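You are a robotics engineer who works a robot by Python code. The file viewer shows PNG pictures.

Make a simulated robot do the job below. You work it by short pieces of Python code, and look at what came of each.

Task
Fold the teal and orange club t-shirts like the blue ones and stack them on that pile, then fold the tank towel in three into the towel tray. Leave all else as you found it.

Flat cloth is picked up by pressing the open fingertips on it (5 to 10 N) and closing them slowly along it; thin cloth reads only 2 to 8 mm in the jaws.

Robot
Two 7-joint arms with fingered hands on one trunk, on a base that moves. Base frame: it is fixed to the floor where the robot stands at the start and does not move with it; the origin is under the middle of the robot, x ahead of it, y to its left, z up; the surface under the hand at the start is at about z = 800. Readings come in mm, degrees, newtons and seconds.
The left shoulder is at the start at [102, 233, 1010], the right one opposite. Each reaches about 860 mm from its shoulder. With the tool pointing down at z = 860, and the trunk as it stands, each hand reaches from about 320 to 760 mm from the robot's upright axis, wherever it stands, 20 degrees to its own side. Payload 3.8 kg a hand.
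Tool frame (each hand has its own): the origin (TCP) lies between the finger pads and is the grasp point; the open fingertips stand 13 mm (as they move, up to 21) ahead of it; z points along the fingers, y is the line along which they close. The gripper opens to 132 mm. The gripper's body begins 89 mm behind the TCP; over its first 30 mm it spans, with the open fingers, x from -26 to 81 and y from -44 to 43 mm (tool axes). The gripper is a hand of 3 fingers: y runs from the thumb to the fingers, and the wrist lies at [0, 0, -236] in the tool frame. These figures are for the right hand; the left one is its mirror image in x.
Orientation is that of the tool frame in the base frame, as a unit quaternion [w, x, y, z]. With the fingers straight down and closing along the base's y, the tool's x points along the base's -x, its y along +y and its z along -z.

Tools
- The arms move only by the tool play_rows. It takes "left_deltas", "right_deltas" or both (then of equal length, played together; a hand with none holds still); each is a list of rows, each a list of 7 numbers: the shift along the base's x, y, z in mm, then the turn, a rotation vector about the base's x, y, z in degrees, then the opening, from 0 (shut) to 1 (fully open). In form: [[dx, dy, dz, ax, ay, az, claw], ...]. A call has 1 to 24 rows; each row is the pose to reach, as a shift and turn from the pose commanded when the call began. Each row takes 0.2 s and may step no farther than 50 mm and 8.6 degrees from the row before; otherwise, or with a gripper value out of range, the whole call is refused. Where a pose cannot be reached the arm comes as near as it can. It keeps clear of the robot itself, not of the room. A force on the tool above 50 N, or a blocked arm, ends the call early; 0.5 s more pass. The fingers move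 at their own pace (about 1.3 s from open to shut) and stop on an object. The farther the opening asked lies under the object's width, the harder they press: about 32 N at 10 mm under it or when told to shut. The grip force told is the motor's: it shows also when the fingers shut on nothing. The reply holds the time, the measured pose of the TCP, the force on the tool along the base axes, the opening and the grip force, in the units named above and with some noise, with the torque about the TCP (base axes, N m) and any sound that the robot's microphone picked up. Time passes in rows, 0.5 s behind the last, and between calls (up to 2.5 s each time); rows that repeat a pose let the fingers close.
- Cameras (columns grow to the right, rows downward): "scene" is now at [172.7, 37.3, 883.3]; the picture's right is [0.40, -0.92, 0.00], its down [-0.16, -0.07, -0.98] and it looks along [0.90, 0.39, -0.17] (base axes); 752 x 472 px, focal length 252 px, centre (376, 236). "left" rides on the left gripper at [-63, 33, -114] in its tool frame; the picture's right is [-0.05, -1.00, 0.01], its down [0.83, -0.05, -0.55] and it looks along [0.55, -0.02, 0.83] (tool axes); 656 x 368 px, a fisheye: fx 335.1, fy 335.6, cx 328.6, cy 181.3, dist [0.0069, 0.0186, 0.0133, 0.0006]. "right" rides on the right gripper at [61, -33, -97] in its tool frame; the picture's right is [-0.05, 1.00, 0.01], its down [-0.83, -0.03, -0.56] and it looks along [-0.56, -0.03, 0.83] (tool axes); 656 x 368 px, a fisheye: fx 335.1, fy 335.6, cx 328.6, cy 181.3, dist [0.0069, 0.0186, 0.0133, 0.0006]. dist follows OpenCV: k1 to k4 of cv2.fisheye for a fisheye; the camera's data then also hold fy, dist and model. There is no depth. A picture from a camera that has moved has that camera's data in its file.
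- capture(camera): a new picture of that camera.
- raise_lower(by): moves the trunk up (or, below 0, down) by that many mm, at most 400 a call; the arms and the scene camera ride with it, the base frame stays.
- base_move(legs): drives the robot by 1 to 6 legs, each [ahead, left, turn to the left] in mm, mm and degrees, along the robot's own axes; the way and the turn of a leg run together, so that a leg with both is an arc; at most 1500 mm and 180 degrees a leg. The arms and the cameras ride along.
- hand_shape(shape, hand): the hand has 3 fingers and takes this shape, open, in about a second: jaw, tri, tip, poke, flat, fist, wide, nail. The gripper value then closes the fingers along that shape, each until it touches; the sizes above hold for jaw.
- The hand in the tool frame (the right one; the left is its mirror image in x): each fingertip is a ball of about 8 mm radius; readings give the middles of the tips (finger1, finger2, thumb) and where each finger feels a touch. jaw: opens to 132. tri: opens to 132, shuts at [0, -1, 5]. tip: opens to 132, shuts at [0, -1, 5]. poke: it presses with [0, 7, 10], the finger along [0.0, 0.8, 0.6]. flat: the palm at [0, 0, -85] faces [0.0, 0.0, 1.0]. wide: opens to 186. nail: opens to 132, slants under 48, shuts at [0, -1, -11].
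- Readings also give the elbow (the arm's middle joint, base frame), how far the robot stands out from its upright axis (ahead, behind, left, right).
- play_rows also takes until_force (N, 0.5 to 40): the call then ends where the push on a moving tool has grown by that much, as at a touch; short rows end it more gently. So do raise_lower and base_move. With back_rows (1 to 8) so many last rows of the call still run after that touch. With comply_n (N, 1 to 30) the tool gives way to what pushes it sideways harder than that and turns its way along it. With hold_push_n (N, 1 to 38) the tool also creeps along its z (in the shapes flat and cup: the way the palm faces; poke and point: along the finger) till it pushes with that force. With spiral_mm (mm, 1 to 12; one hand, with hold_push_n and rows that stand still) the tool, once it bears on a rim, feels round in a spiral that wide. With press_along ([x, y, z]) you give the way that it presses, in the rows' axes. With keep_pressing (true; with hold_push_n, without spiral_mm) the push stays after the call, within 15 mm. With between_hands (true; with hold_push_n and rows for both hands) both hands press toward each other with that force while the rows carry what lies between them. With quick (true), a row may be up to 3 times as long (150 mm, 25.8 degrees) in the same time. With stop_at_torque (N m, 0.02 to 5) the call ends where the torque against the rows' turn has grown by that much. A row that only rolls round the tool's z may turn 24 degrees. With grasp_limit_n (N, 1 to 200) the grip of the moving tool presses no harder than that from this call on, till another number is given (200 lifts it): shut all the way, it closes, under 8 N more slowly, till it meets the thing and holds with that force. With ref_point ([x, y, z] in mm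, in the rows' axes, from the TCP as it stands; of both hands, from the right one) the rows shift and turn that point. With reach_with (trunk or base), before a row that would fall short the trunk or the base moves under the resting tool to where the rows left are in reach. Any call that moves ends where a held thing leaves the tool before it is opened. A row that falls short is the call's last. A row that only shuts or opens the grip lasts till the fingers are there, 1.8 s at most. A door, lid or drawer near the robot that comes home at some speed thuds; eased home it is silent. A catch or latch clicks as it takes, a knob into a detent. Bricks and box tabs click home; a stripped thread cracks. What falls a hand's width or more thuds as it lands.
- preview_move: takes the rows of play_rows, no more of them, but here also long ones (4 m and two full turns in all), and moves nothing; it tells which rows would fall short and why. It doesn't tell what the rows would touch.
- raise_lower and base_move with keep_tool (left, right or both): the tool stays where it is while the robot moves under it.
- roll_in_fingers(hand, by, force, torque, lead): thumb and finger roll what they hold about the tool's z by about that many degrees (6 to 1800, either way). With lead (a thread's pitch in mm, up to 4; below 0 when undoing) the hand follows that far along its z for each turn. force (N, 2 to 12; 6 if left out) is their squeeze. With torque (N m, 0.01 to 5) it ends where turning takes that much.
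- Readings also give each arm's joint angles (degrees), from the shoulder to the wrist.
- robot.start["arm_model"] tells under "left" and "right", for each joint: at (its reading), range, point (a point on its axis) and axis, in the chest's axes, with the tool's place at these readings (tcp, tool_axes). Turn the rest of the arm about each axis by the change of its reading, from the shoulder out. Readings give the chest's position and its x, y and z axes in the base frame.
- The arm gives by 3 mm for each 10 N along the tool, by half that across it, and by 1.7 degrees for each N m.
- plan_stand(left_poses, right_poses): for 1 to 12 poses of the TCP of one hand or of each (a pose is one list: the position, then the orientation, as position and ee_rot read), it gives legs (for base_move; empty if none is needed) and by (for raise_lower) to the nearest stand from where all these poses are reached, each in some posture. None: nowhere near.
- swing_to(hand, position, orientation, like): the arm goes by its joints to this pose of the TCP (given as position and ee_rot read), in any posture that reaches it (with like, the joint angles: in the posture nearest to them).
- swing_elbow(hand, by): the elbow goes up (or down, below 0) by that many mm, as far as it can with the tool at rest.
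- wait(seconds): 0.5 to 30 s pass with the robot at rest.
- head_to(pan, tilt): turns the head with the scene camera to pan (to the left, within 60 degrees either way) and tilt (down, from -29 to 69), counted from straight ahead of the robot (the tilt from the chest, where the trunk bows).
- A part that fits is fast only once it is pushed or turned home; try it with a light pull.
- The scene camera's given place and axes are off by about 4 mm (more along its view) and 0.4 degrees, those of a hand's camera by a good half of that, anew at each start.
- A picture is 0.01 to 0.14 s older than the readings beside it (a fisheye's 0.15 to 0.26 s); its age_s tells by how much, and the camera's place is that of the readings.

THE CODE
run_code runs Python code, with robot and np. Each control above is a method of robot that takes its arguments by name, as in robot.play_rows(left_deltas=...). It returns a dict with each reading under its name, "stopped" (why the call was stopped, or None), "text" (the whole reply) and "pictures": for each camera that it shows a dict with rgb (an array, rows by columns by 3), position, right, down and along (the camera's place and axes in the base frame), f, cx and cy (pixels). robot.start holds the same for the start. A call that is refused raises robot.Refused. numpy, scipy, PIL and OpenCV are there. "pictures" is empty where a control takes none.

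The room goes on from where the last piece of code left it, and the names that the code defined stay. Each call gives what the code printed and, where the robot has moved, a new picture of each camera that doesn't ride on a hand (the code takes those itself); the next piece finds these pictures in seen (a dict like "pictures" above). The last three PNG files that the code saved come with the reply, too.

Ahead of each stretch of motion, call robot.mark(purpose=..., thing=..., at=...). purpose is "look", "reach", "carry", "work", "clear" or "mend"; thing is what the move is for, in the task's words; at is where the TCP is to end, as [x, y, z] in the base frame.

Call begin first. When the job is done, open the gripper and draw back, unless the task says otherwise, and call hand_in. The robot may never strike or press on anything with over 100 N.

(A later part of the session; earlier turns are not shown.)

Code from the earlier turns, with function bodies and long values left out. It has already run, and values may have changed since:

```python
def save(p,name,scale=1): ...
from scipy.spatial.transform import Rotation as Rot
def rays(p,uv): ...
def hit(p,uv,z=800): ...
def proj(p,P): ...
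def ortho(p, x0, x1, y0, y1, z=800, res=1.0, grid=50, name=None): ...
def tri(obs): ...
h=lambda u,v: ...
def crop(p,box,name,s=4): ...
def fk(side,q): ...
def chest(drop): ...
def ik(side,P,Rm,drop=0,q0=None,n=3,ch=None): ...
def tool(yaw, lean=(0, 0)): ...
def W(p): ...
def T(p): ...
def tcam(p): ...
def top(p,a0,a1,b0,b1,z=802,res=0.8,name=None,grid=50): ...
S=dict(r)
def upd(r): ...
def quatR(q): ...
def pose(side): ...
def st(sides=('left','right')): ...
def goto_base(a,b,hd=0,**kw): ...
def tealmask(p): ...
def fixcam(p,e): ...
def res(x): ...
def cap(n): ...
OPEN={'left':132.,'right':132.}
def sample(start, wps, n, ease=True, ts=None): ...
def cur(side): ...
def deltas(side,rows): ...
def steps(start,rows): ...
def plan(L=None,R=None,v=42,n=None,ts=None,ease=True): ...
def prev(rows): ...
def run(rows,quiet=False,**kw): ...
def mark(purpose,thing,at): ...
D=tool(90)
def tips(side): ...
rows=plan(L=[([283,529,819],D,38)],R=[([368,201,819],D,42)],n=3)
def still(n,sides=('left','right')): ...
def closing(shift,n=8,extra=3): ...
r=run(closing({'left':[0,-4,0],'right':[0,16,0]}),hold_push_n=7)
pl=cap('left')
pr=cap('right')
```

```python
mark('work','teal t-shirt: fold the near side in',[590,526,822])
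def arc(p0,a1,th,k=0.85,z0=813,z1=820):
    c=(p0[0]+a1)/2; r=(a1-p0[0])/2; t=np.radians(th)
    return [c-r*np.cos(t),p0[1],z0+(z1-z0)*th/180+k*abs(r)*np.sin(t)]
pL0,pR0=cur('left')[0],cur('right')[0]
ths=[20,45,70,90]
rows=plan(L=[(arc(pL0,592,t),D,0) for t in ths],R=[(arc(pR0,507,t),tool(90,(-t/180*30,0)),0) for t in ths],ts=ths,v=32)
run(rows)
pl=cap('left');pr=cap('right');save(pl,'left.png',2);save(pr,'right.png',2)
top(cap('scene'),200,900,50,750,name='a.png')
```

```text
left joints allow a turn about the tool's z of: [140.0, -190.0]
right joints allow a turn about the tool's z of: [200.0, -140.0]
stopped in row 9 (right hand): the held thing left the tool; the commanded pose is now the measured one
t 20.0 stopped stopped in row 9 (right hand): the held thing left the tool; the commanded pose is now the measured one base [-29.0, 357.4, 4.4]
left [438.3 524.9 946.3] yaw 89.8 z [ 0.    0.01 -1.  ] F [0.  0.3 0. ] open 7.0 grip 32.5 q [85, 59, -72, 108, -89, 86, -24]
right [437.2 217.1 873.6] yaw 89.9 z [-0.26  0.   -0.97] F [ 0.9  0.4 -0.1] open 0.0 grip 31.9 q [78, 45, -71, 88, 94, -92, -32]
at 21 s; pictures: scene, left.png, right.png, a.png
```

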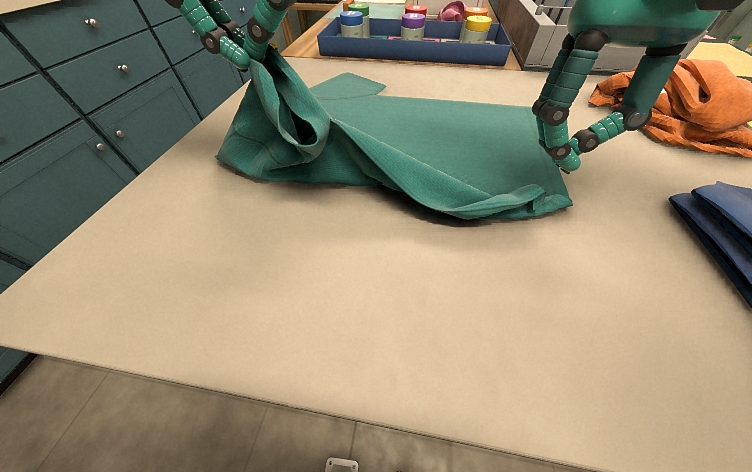

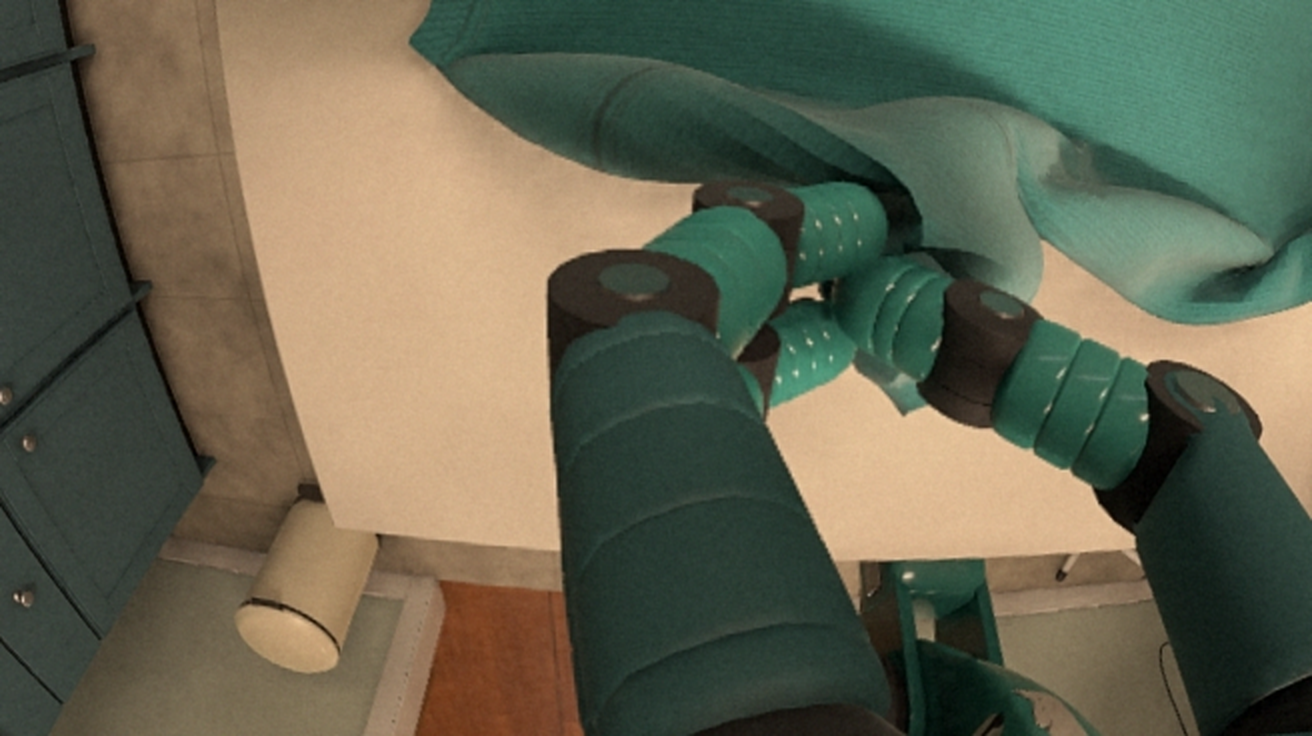

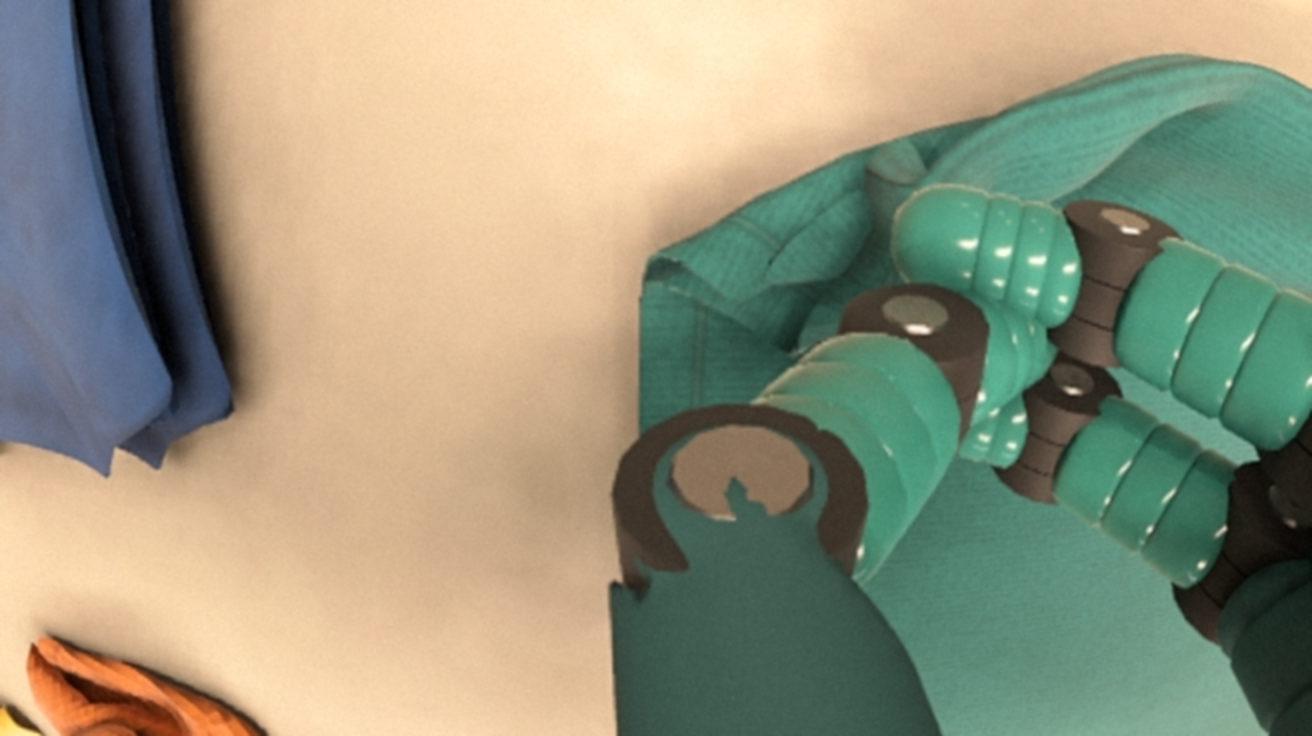

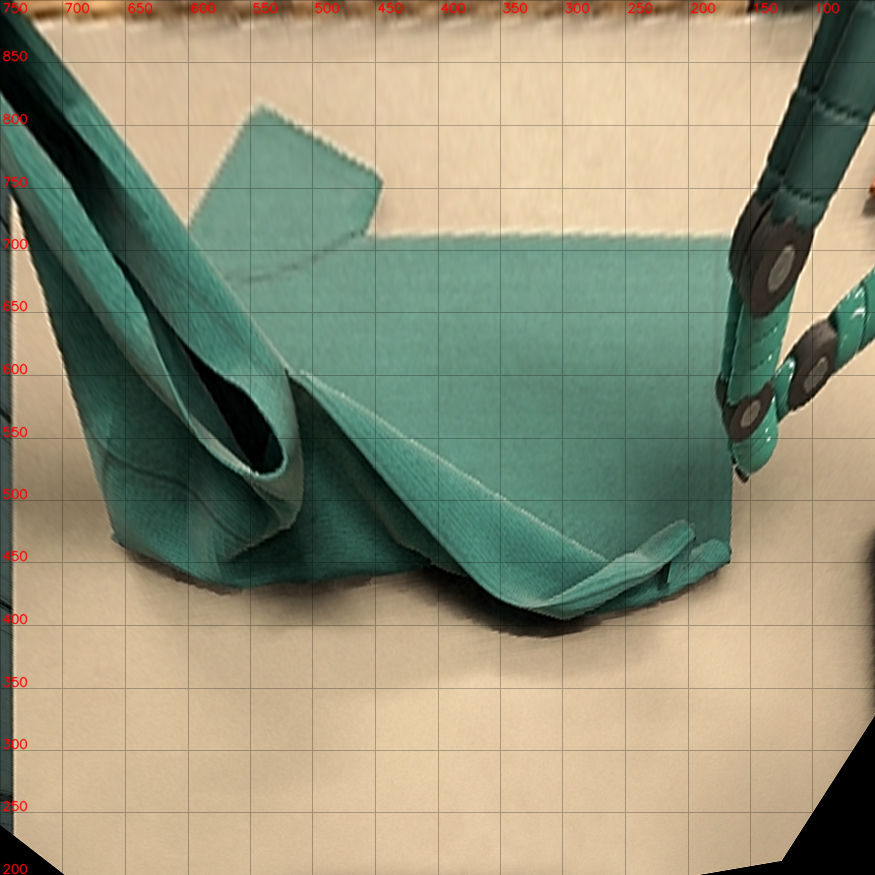

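```python
print(S['text'])
top(pr,330,600,100,400,z=808,res=0.3,name='a.png',grid=25)
crop(cap('scene'),(380,120,660,260),'b.png',5)
```

```text
time: 20.0
left_position: [393.8, 559.0, 946.3]
left_ee_rot: [0.001, -0.039, 0.999, 0.003]
left_wrist_force: [0.0, 0.3, 0.0]
left_ft_torque: [-0.06, 0.01, 0.0]
left_opening: 7.0
left_gripper_force: 32.5
left_shape: jaw
left_fingertips: [[-12.2, 5.6, 2.3], [12.1, 5.8, 3.5], [0.1, -3.2, -1.1]]
left_joint angles: [84.9, 59.4, -72.3, 107.5, -89.4, 86.2, -24.1]
left_elbow: [225.1, 804.1, 1202.9]
right_position: [417.9, 252.2, 873.6]
right_ee_rot: [-0.129, -0.04, 0.991, -0.004]
right_wrist_force: [0.9, 0.5, -0.1]
right_ft_torque: [-0.07, 0.17, 0.0]
right_opening: 0.0
right_gripper_force: 31.9
right_shape: jaw
right_fingertips: [[12.5, -2.3, 0.9], [-12.1, -3.7, -0.2], [0.5, 6.3, -2.9]]
right_joint angles: [77.9, 44.9, -71.2, 87.6, 93.9, -91.6, -32.3]
right_elbow: [317.0, 7.2, 1139.1]
left joints allow a turn about the tool's z of: [140.0, -190.0]
right joints allow a turn about the tool's z of: [200.0, -140.0]
trunk travel left (down, up): [-479.0, 3.0]
robot x, y, heading: [-29.0, 357.4, 4.4]
stands out: [550.0, 280.0, 500.0, 440.0]
chest position: [-43.2, 352.7, 1181.6]
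chest axes: [[0.9878, 0.0793, -0.1337], [-0.08, 0.9968, 0.0001], [0.1333, 0.0105, 0.991]]
head pan, tilt: [10.1, 52.0]
stopped in row 9 (right hand): the held thing left the tool; the commanded pose is now the measured one
at 24 s; pictures: a.png, b.png
```

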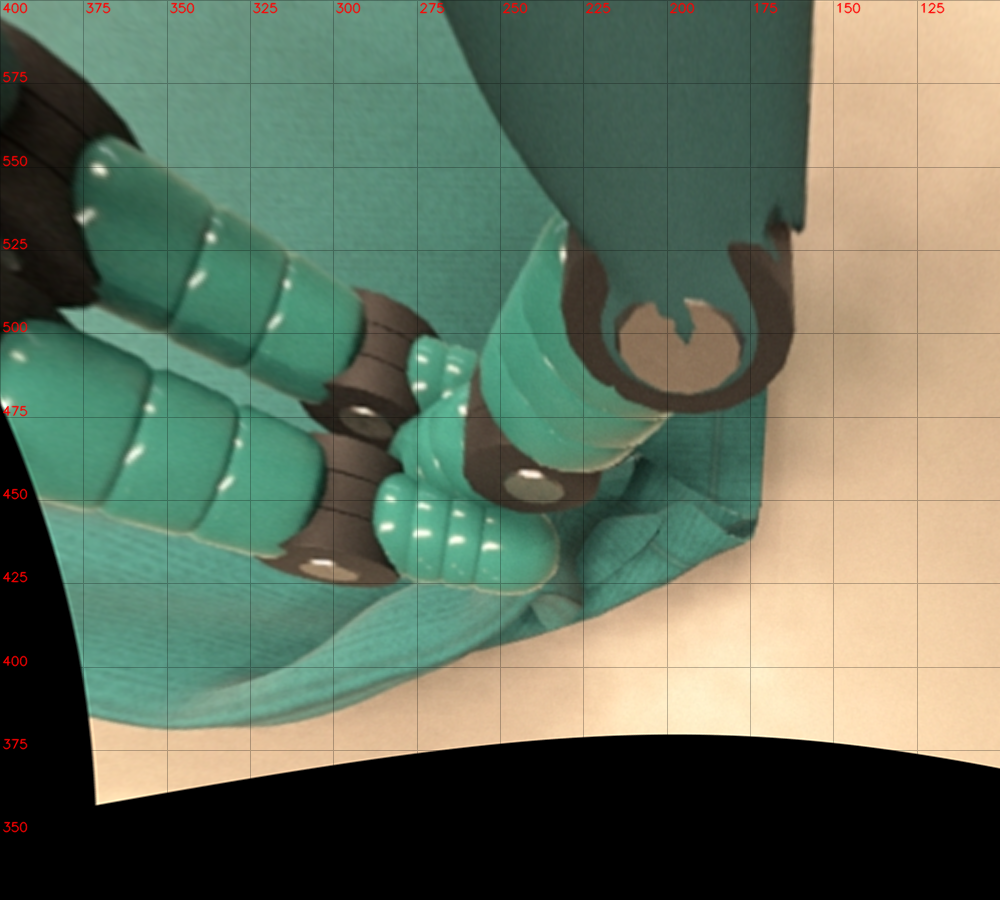

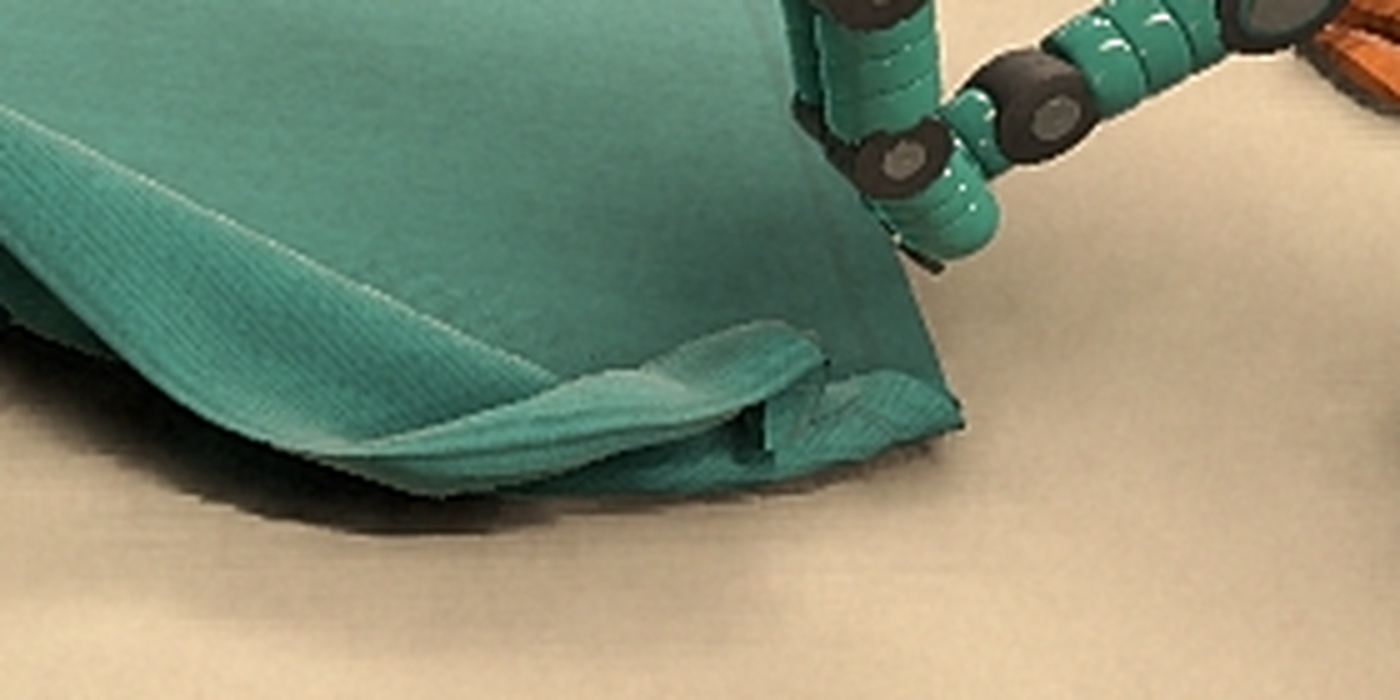

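```python
mark('mend','teal t-shirt: regrip the hem corner',[437,217,873])
r=upd(robot.hand_shape(shape='tip',hand='right')); OPEN['right']=132; st(); print(S['right_fingertips'],S['left_fingertips'])
pr=cap('right'); save(pr,'right.png',2); ps=cap('scene')
top(pr,330,600,100,400,z=812,res=0.3,name='a.png',grid=25)
crop(ps,(380,120,660,260),'b.png',5)
```

```text
t 24.9 stopped None base [-29.0, 357.4, 4.4]
left [438.1 524.9 945.9] yaw 89.8 z [ 0.    0.01 -1.  ] F [-0.1  0.5 -0.1] open 6.6 grip 32.2 q [85, 59, -72, 108, -89, 86, -24]
right [437.1 217.3 873.4] yaw 89.9 z [-0.26  0.   -0.97] F [0.8 0.4 0. ] open 131.7 grip 0.1 q [78, 45, -71, 88, 94, -92, -32]
[[12.0, 69.1, 7.9], [-10.9, 68.5, 6.6], [-0.2, -72.1, 5.4]] [[-12.2, 5.6, 2.3], [12.1, 5.8, 3.5], [0.4, -2.1, -0.9]]
at 26 s; pictures: scene, right.png, a.png, b.png
```

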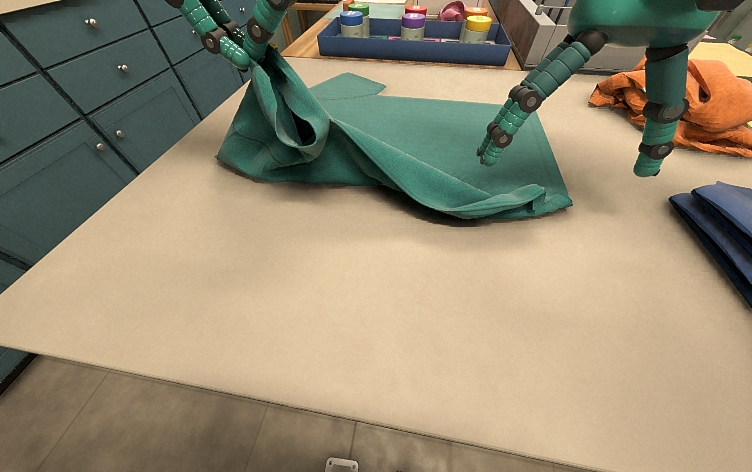

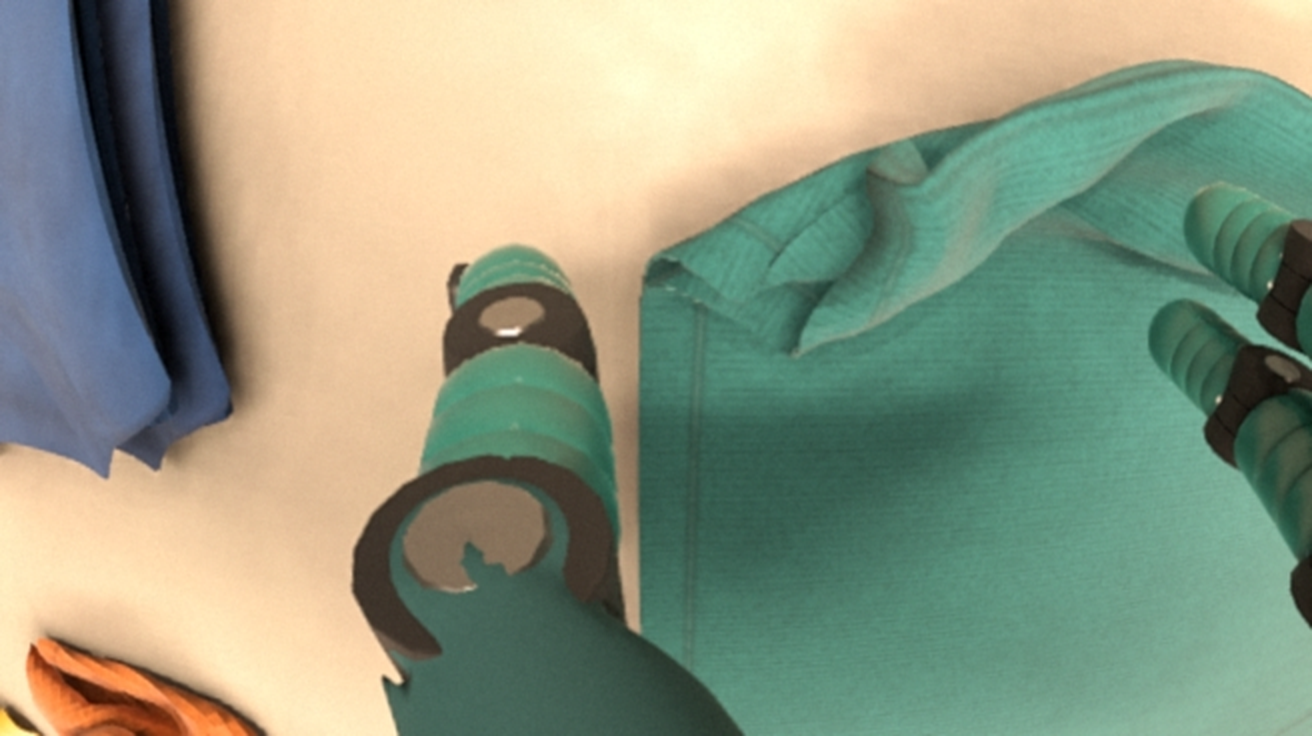

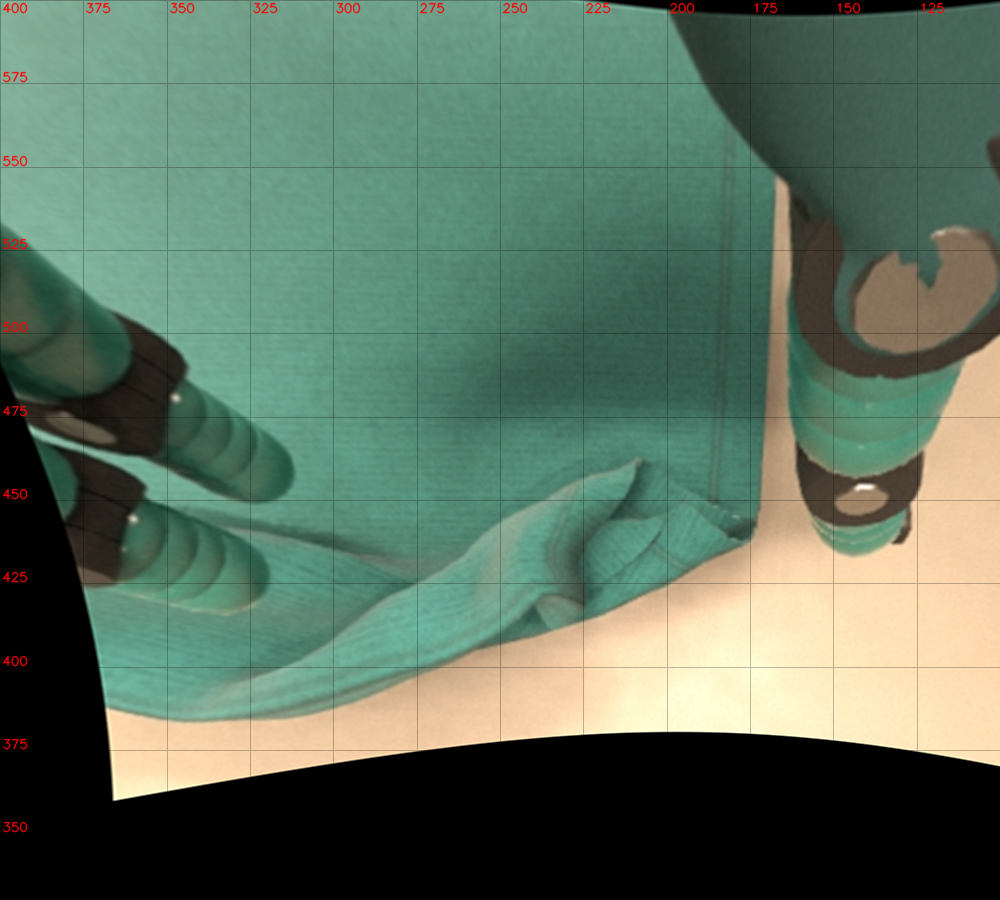

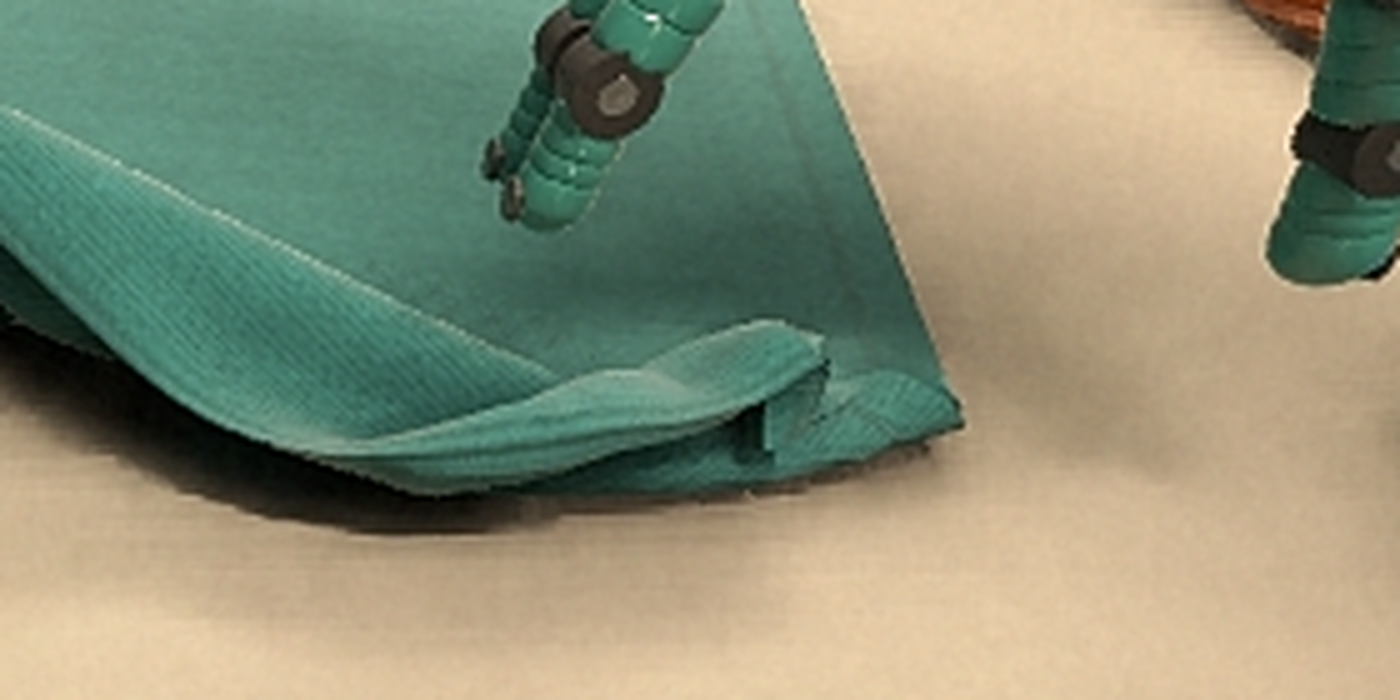

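```python
print('fin tip',tri([(tcam(pr),h(797,354)),(tcam(ps),(544,188))]))
print('corner',tri([(tcam(pr),h(905,142)),(tcam(ps),(533.6,210))]))
print('notch',tri([(tcam(pr),h(915,185)),(tcam(ps),(533,200.5))]))
mark('work','teal t-shirt: lay the near sleeve over',[592,525,824])
ths=[115,140,160,180]
rows=plan(L=[(arc(pL0,592,t,k=0.8,z1=824),D,0) for t in ths],R=[(cur('right')[0]+(np.array([425,240,868])-cur('right')[0])*(t-90)/90,tool(90,(-15*(180-t)/90,0)),132-(t-90)) for t in ths],ts=[t-90 for t in ths],v=32)
run(rows,grasp_limit_n=10); print(S['left_fingertips'],S['right_fingertips'])
pl=cap('left');pr=cap('right');ps=cap('scene');save(pl,'left.png',2);save(pr,'right.png',2)
top(ps,300,850,100,720,name='a.png',res=0.6)
```

```text
fin tip (array([458.8, 206.8, 817.8]), [1.4, 1.4])
corner (array([411.6, 229.9, 822.4]), [0.4, 0.4])
notch (array([420.7, 230.8, 827.5]), [0.1, 0.1])
left joints allow a turn about the tool's z of: [110.0, -230.0]
right joints allow a turn about the tool's z of: [190.0, -150.0]
t 28.0 stopped None base [-29.0, 357.4, 4.4]
left [591.4 525.2 824.4] yaw 90.3 z [-0.   -0.01 -1.  ] F [-0.1 -0.2  0.7] open 1.3 grip 10.0 q [81, 34, -76, 52, -94, 77, -55]
right [424.2 240.  868.3] yaw 89.8 z [-0.  0. -1.] F [ 0.2 -0.2 -0.1] open 47.2 grip 0.4 q [77, 48, -73, 105, 80, -84, -17]
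[[-11.7, 6.3, 3.2], [11.7, 7.1, 4.4], [0.1, -4.5, 0.2]] [[11.6, 30.5, 4.9], [-12.4, 30.6, 4.0], [-0.2, -34.3, 3.7]]
at 28 s; pictures: scene, left.png, right.png, a.png
```

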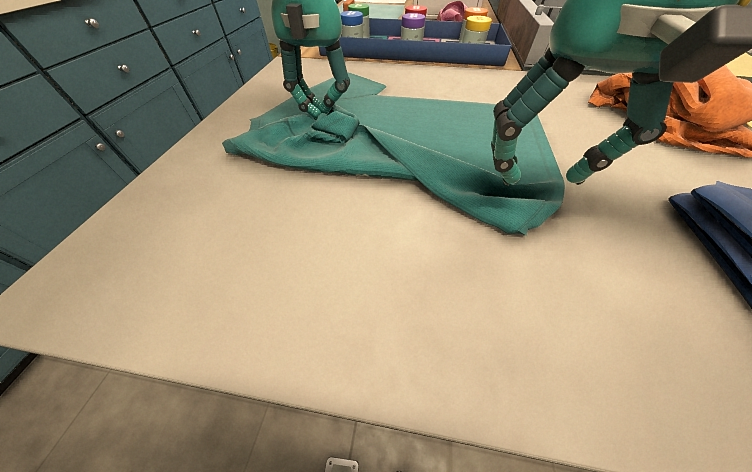

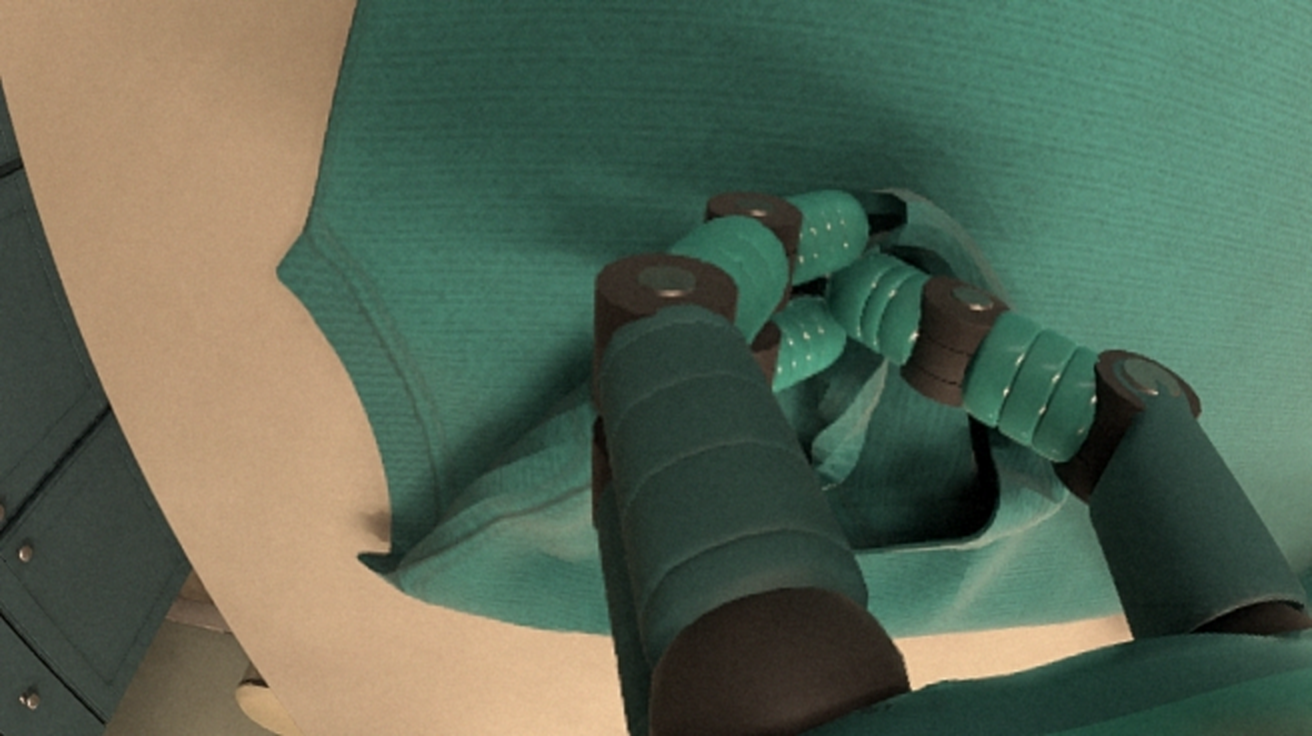

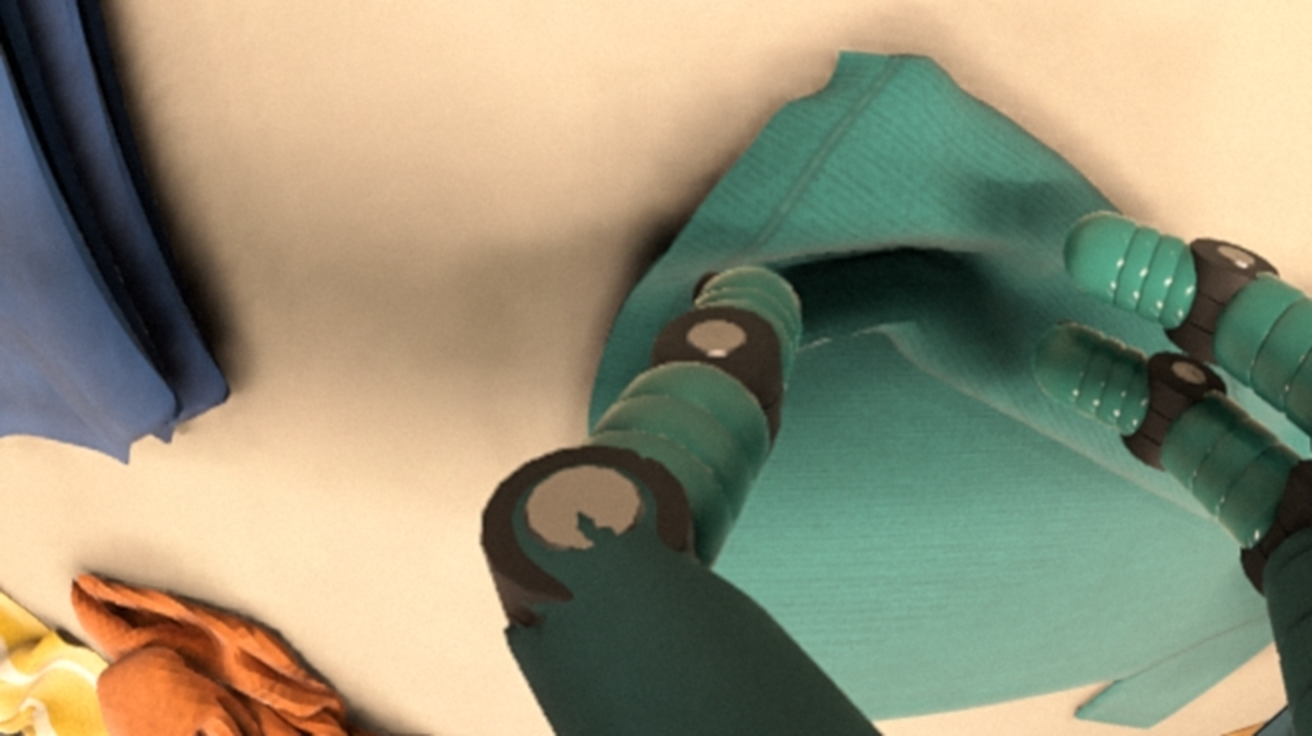

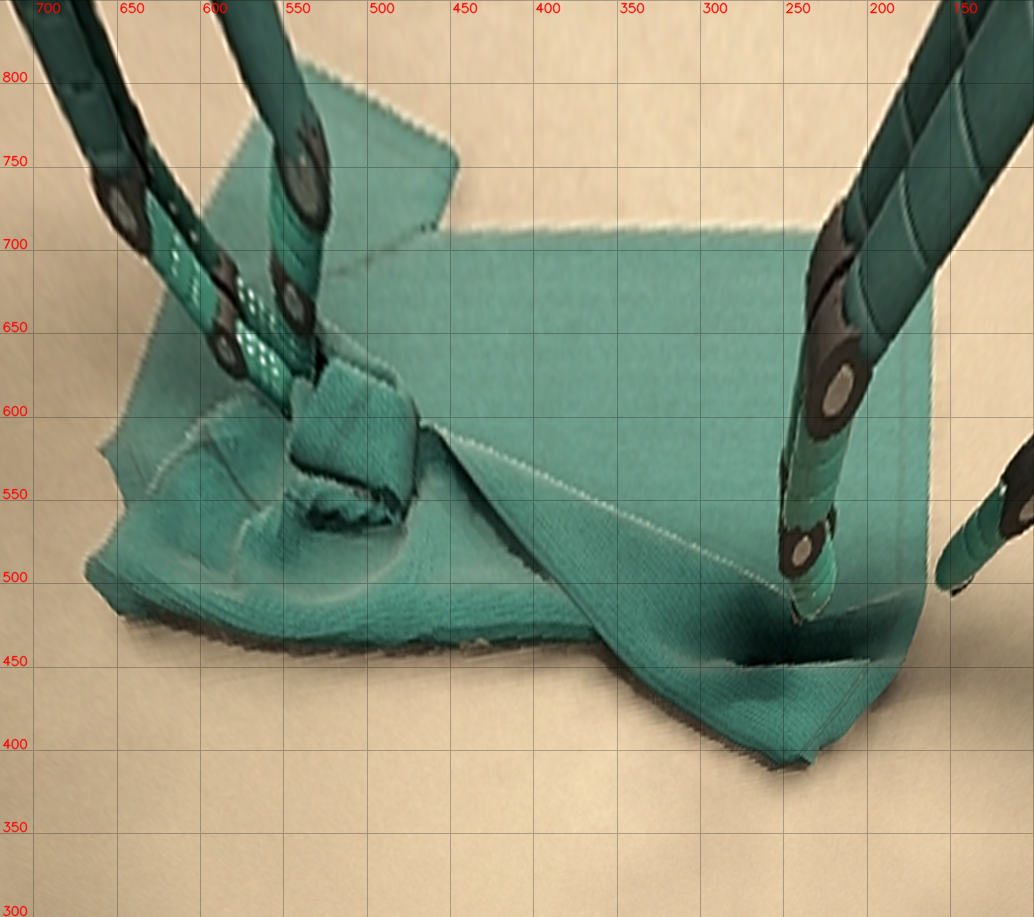

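```python
tS,tR,tL=tcam(ps),tcam(pr),tcam(pl)
print('corner',tri([(tR,h(840,52)),(tS,(524,236))]),tri([(tR,h(930,58)),(tS,(508,235))]))
print('crest',tri([(tR,h(760,250)),(tS,(553,200))]))
def contact_pose(yaw,lean,o,side):
    # orientation in which the thumb and the lower finger stand level; returns R and TCP height over the surface
    Rm=tool(yaw,lean); tp=np.array([[12,o/2+8,5],[-12,o/2+8,5],[0,-o/2-9,4]])
    for i in range(5):
        z=(tp@Rm.T)[:,2]; dz=z[2]-z[:2].min()
        yh=Rm[:,1]*[1,1,0]; yh/=np.linalg.norm(yh); ax=np.cross(yh,[0,0,1])
        Rm=Rot.from_rotvec(ax*dz/(o+17)).as_matrix()@Rm
    z=(tp@Rm.T)[:,2]; return Rm,8-z.min()
for ln in (0,10,20,30):
    Rm,hz=contact_pose(90,(ln,0),32,'right'); print(ln,Rm[:,2].round(2),round(hz,1))
top(pr,350,520,130,380,z=806,res=0.25,name='a.png',grid=25)
crop(ps,(200,90,600,250),'b.png',3)
```

```text
corner (array([387.9, 235.5, 803.6]), [0.2, 0.2]) (array([386.1, 255.2, 806.3]), [1.9, 1.9])
crest (array([423.6, 212.2, 831.4]), [2.2, 2.2])
0 [ 0.    0.02 -1.  ] 12.5
10 [ 0.17  0.06 -0.98] 13.5
20 [ 0.34  0.1  -0.93] 14.3
30 [ 0.5   0.12 -0.86] 14.9
at 28 s; pictures: a.png, b.png
```

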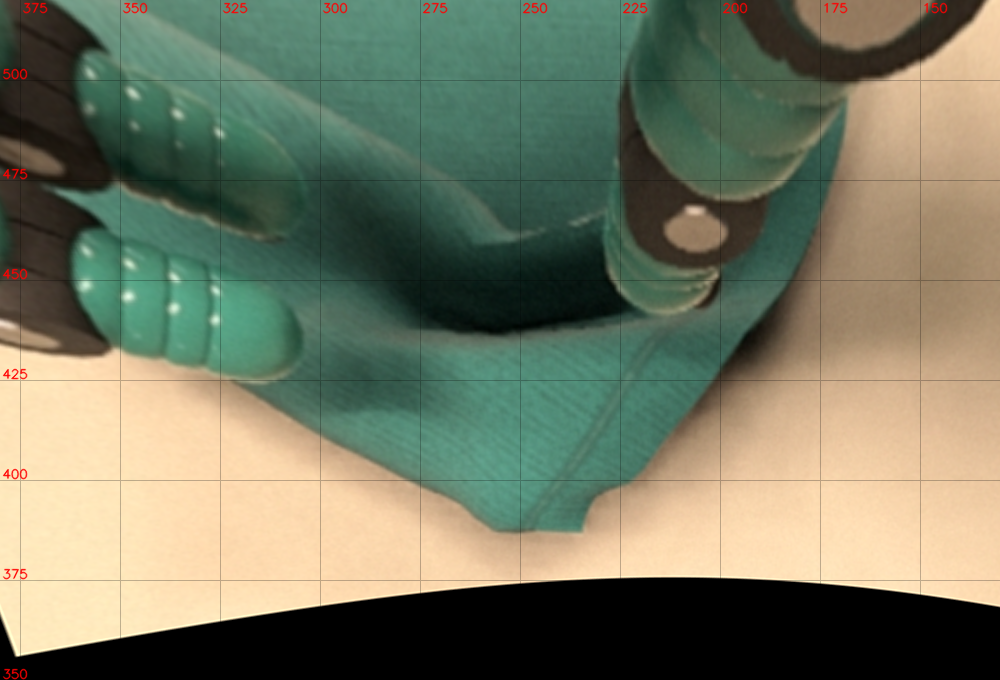

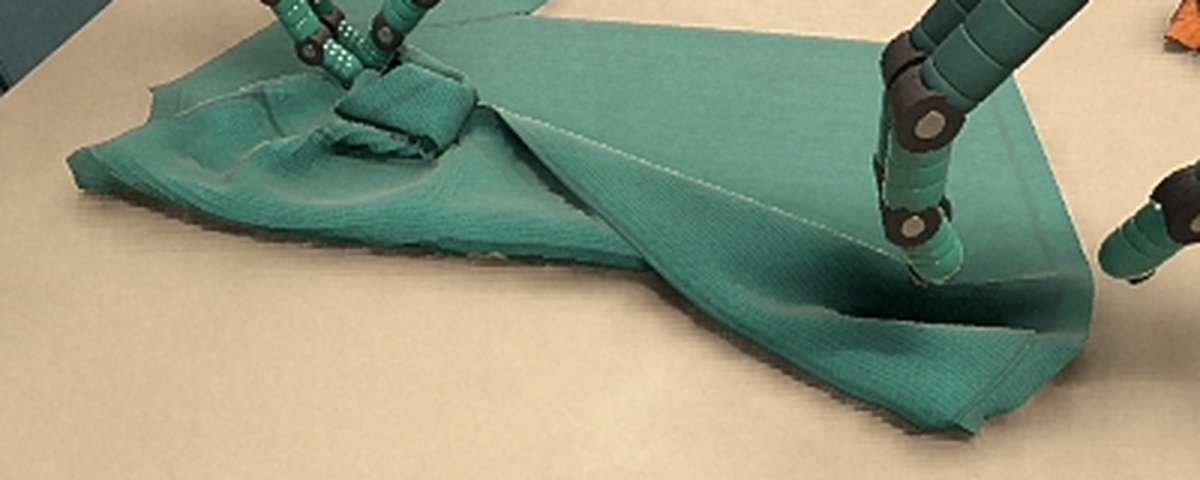

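```python
mark('mend','teal t-shirt: regrip the hem corner',[402,246,816])
Rm,hz=contact_pose(90,(20,0),26,'right')
run(plan(R=[([400,246,842],Rm,30),([402,246,803+hz+1.5],Rm,26)],v=25),quiet=True)
def pinch(shift,n=6,pre=3,extra=3,push=7,lim=10,**kw):
    rows=closing(shift,n,extra)
    for s in rows: rows[s]=[cur(s)]*pre+rows[s]
    r=run(rows,hold_push_n=push,press_along=[0,0,-1],grasp_limit_n=lim,**kw)
    for s in rows: print(s,S[s+'_fingertips'])
    return r
pinch({'right':[0,0,0]})
pr=cap('right');save(pr,'right.png',2)
```

```text
right joints allow a turn about the tool's z of: [240.0, -240.0]
right joints allow a turn about the tool's z of: [240.0, -240.0]
t 32.6 stopped None base [-29.0, 357.4, 4.4]
right [402.8 247.9 814.8] yaw 90.2 z [ 0.34  0.11 -0.93] F [-1.   1.7  7.1] open 5.8 grip 9.6 q [65, 51, -78, 123, 45, -74, 1]
right [[12.0, 7.8, 3.3], [-11.8, 7.1, 3.7], [-0.1, -4.7, 1.1]]
at 33 s; pictures: scene, right.png
```

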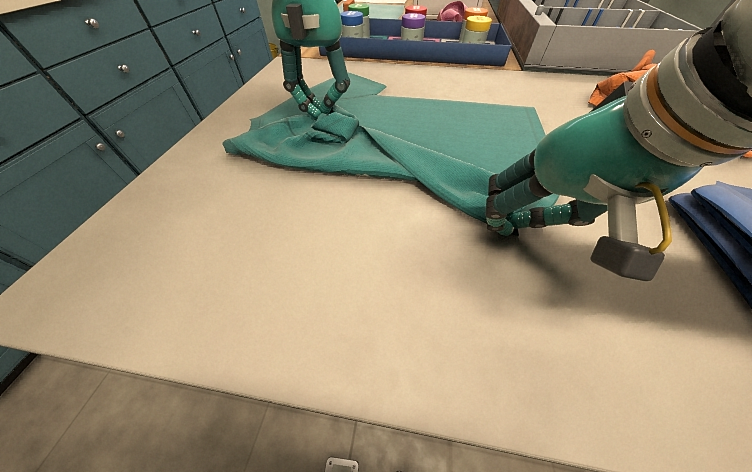

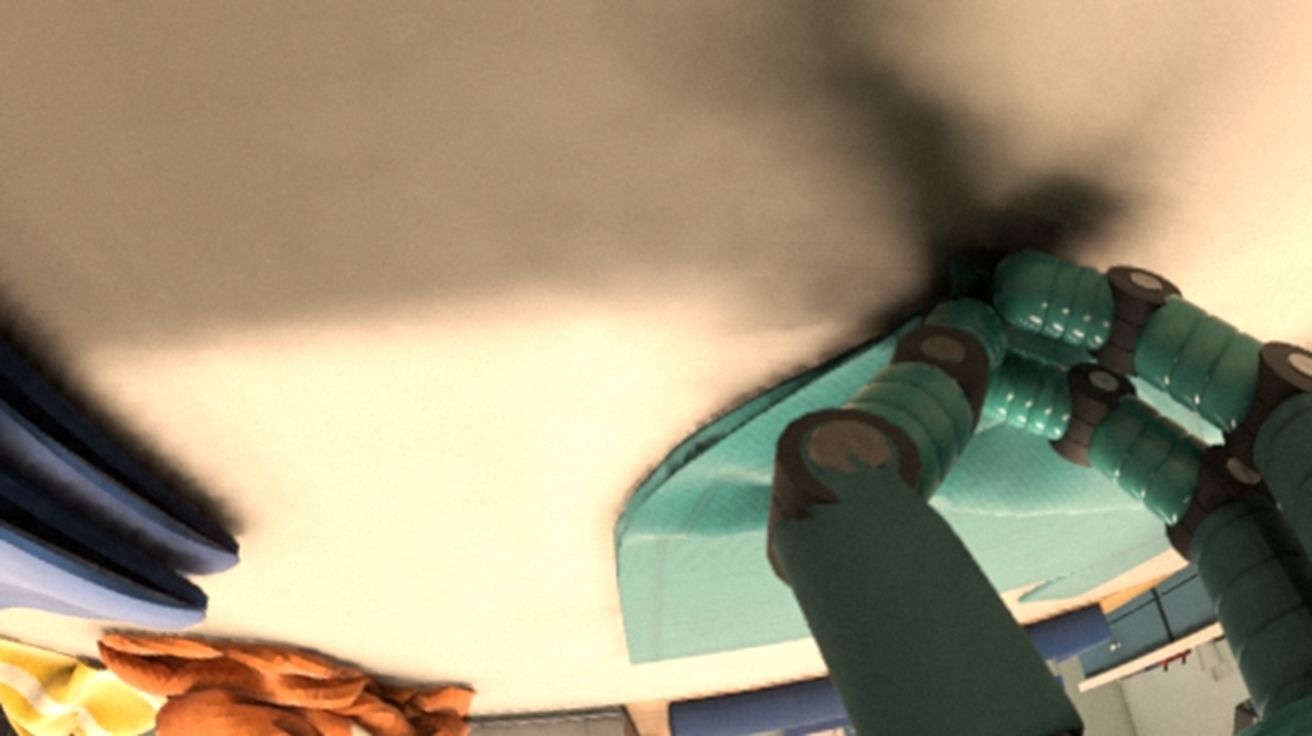

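```python
mark('mend','teal t-shirt: stand the near flap up on the fold line',[432,180,882])
rows=plan(L=[([560,525,875],D,0),([470,527,932],tool(90,(-5,0)),0)],R=[([405,225,855],tool(90,(12,0)),0),([432,180,882],tool(90,(-5,0)),0)],ts=[1,2.1],v=26)
run(rows); print(S['left_fingertips'],S['right_fingertips'])
pl=cap('left');pr=cap('right');ps=cap('scene');save(pl,'left.png',2);save(pr,'right.png',2)
top(ps,300,850,100,720,name='a.png',res=0.6)
```

```text
left joints allow a turn about the tool's z of: [130.0, -200.0]
right joints allow a turn about the tool's z of: [200.0, -140.0]
stopped in row 9 (right hand): the held thing left the tool; the commanded pose is now the measured one
t 35.1 stopped stopped in row 9 (right hand): the held thing left the tool; the commanded pose is now the measured one base [-29.0, 357.4, 4.4]
left [475.4 526.  930.1] yaw 89.9 z [-0.09 -0.   -1.  ] F [-0.2  0.1  0.3] open 1.3 grip 10.0 q [84, 53, -72, 92, -87, 89, -34]
right [430.2 179.9 878.1] yaw 90.3 z [-0.08 -0.01 -1.  ] F [ 0.1  0.1 -0.1] open 0.0 grip 6.6 q [76, 55, -71, 103, 86, -86, -27]
[[-11.7, 6.3, 3.2], [11.7, 7.1, 4.4], [0.1, -4.5, 0.2]] [[12.2, 4.7, 4.3], [-12.1, 4.5, 3.8], [0.2, -4.5, 1.5]]
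at 35 s; pictures: scene, left.png, right.png, a.png
```

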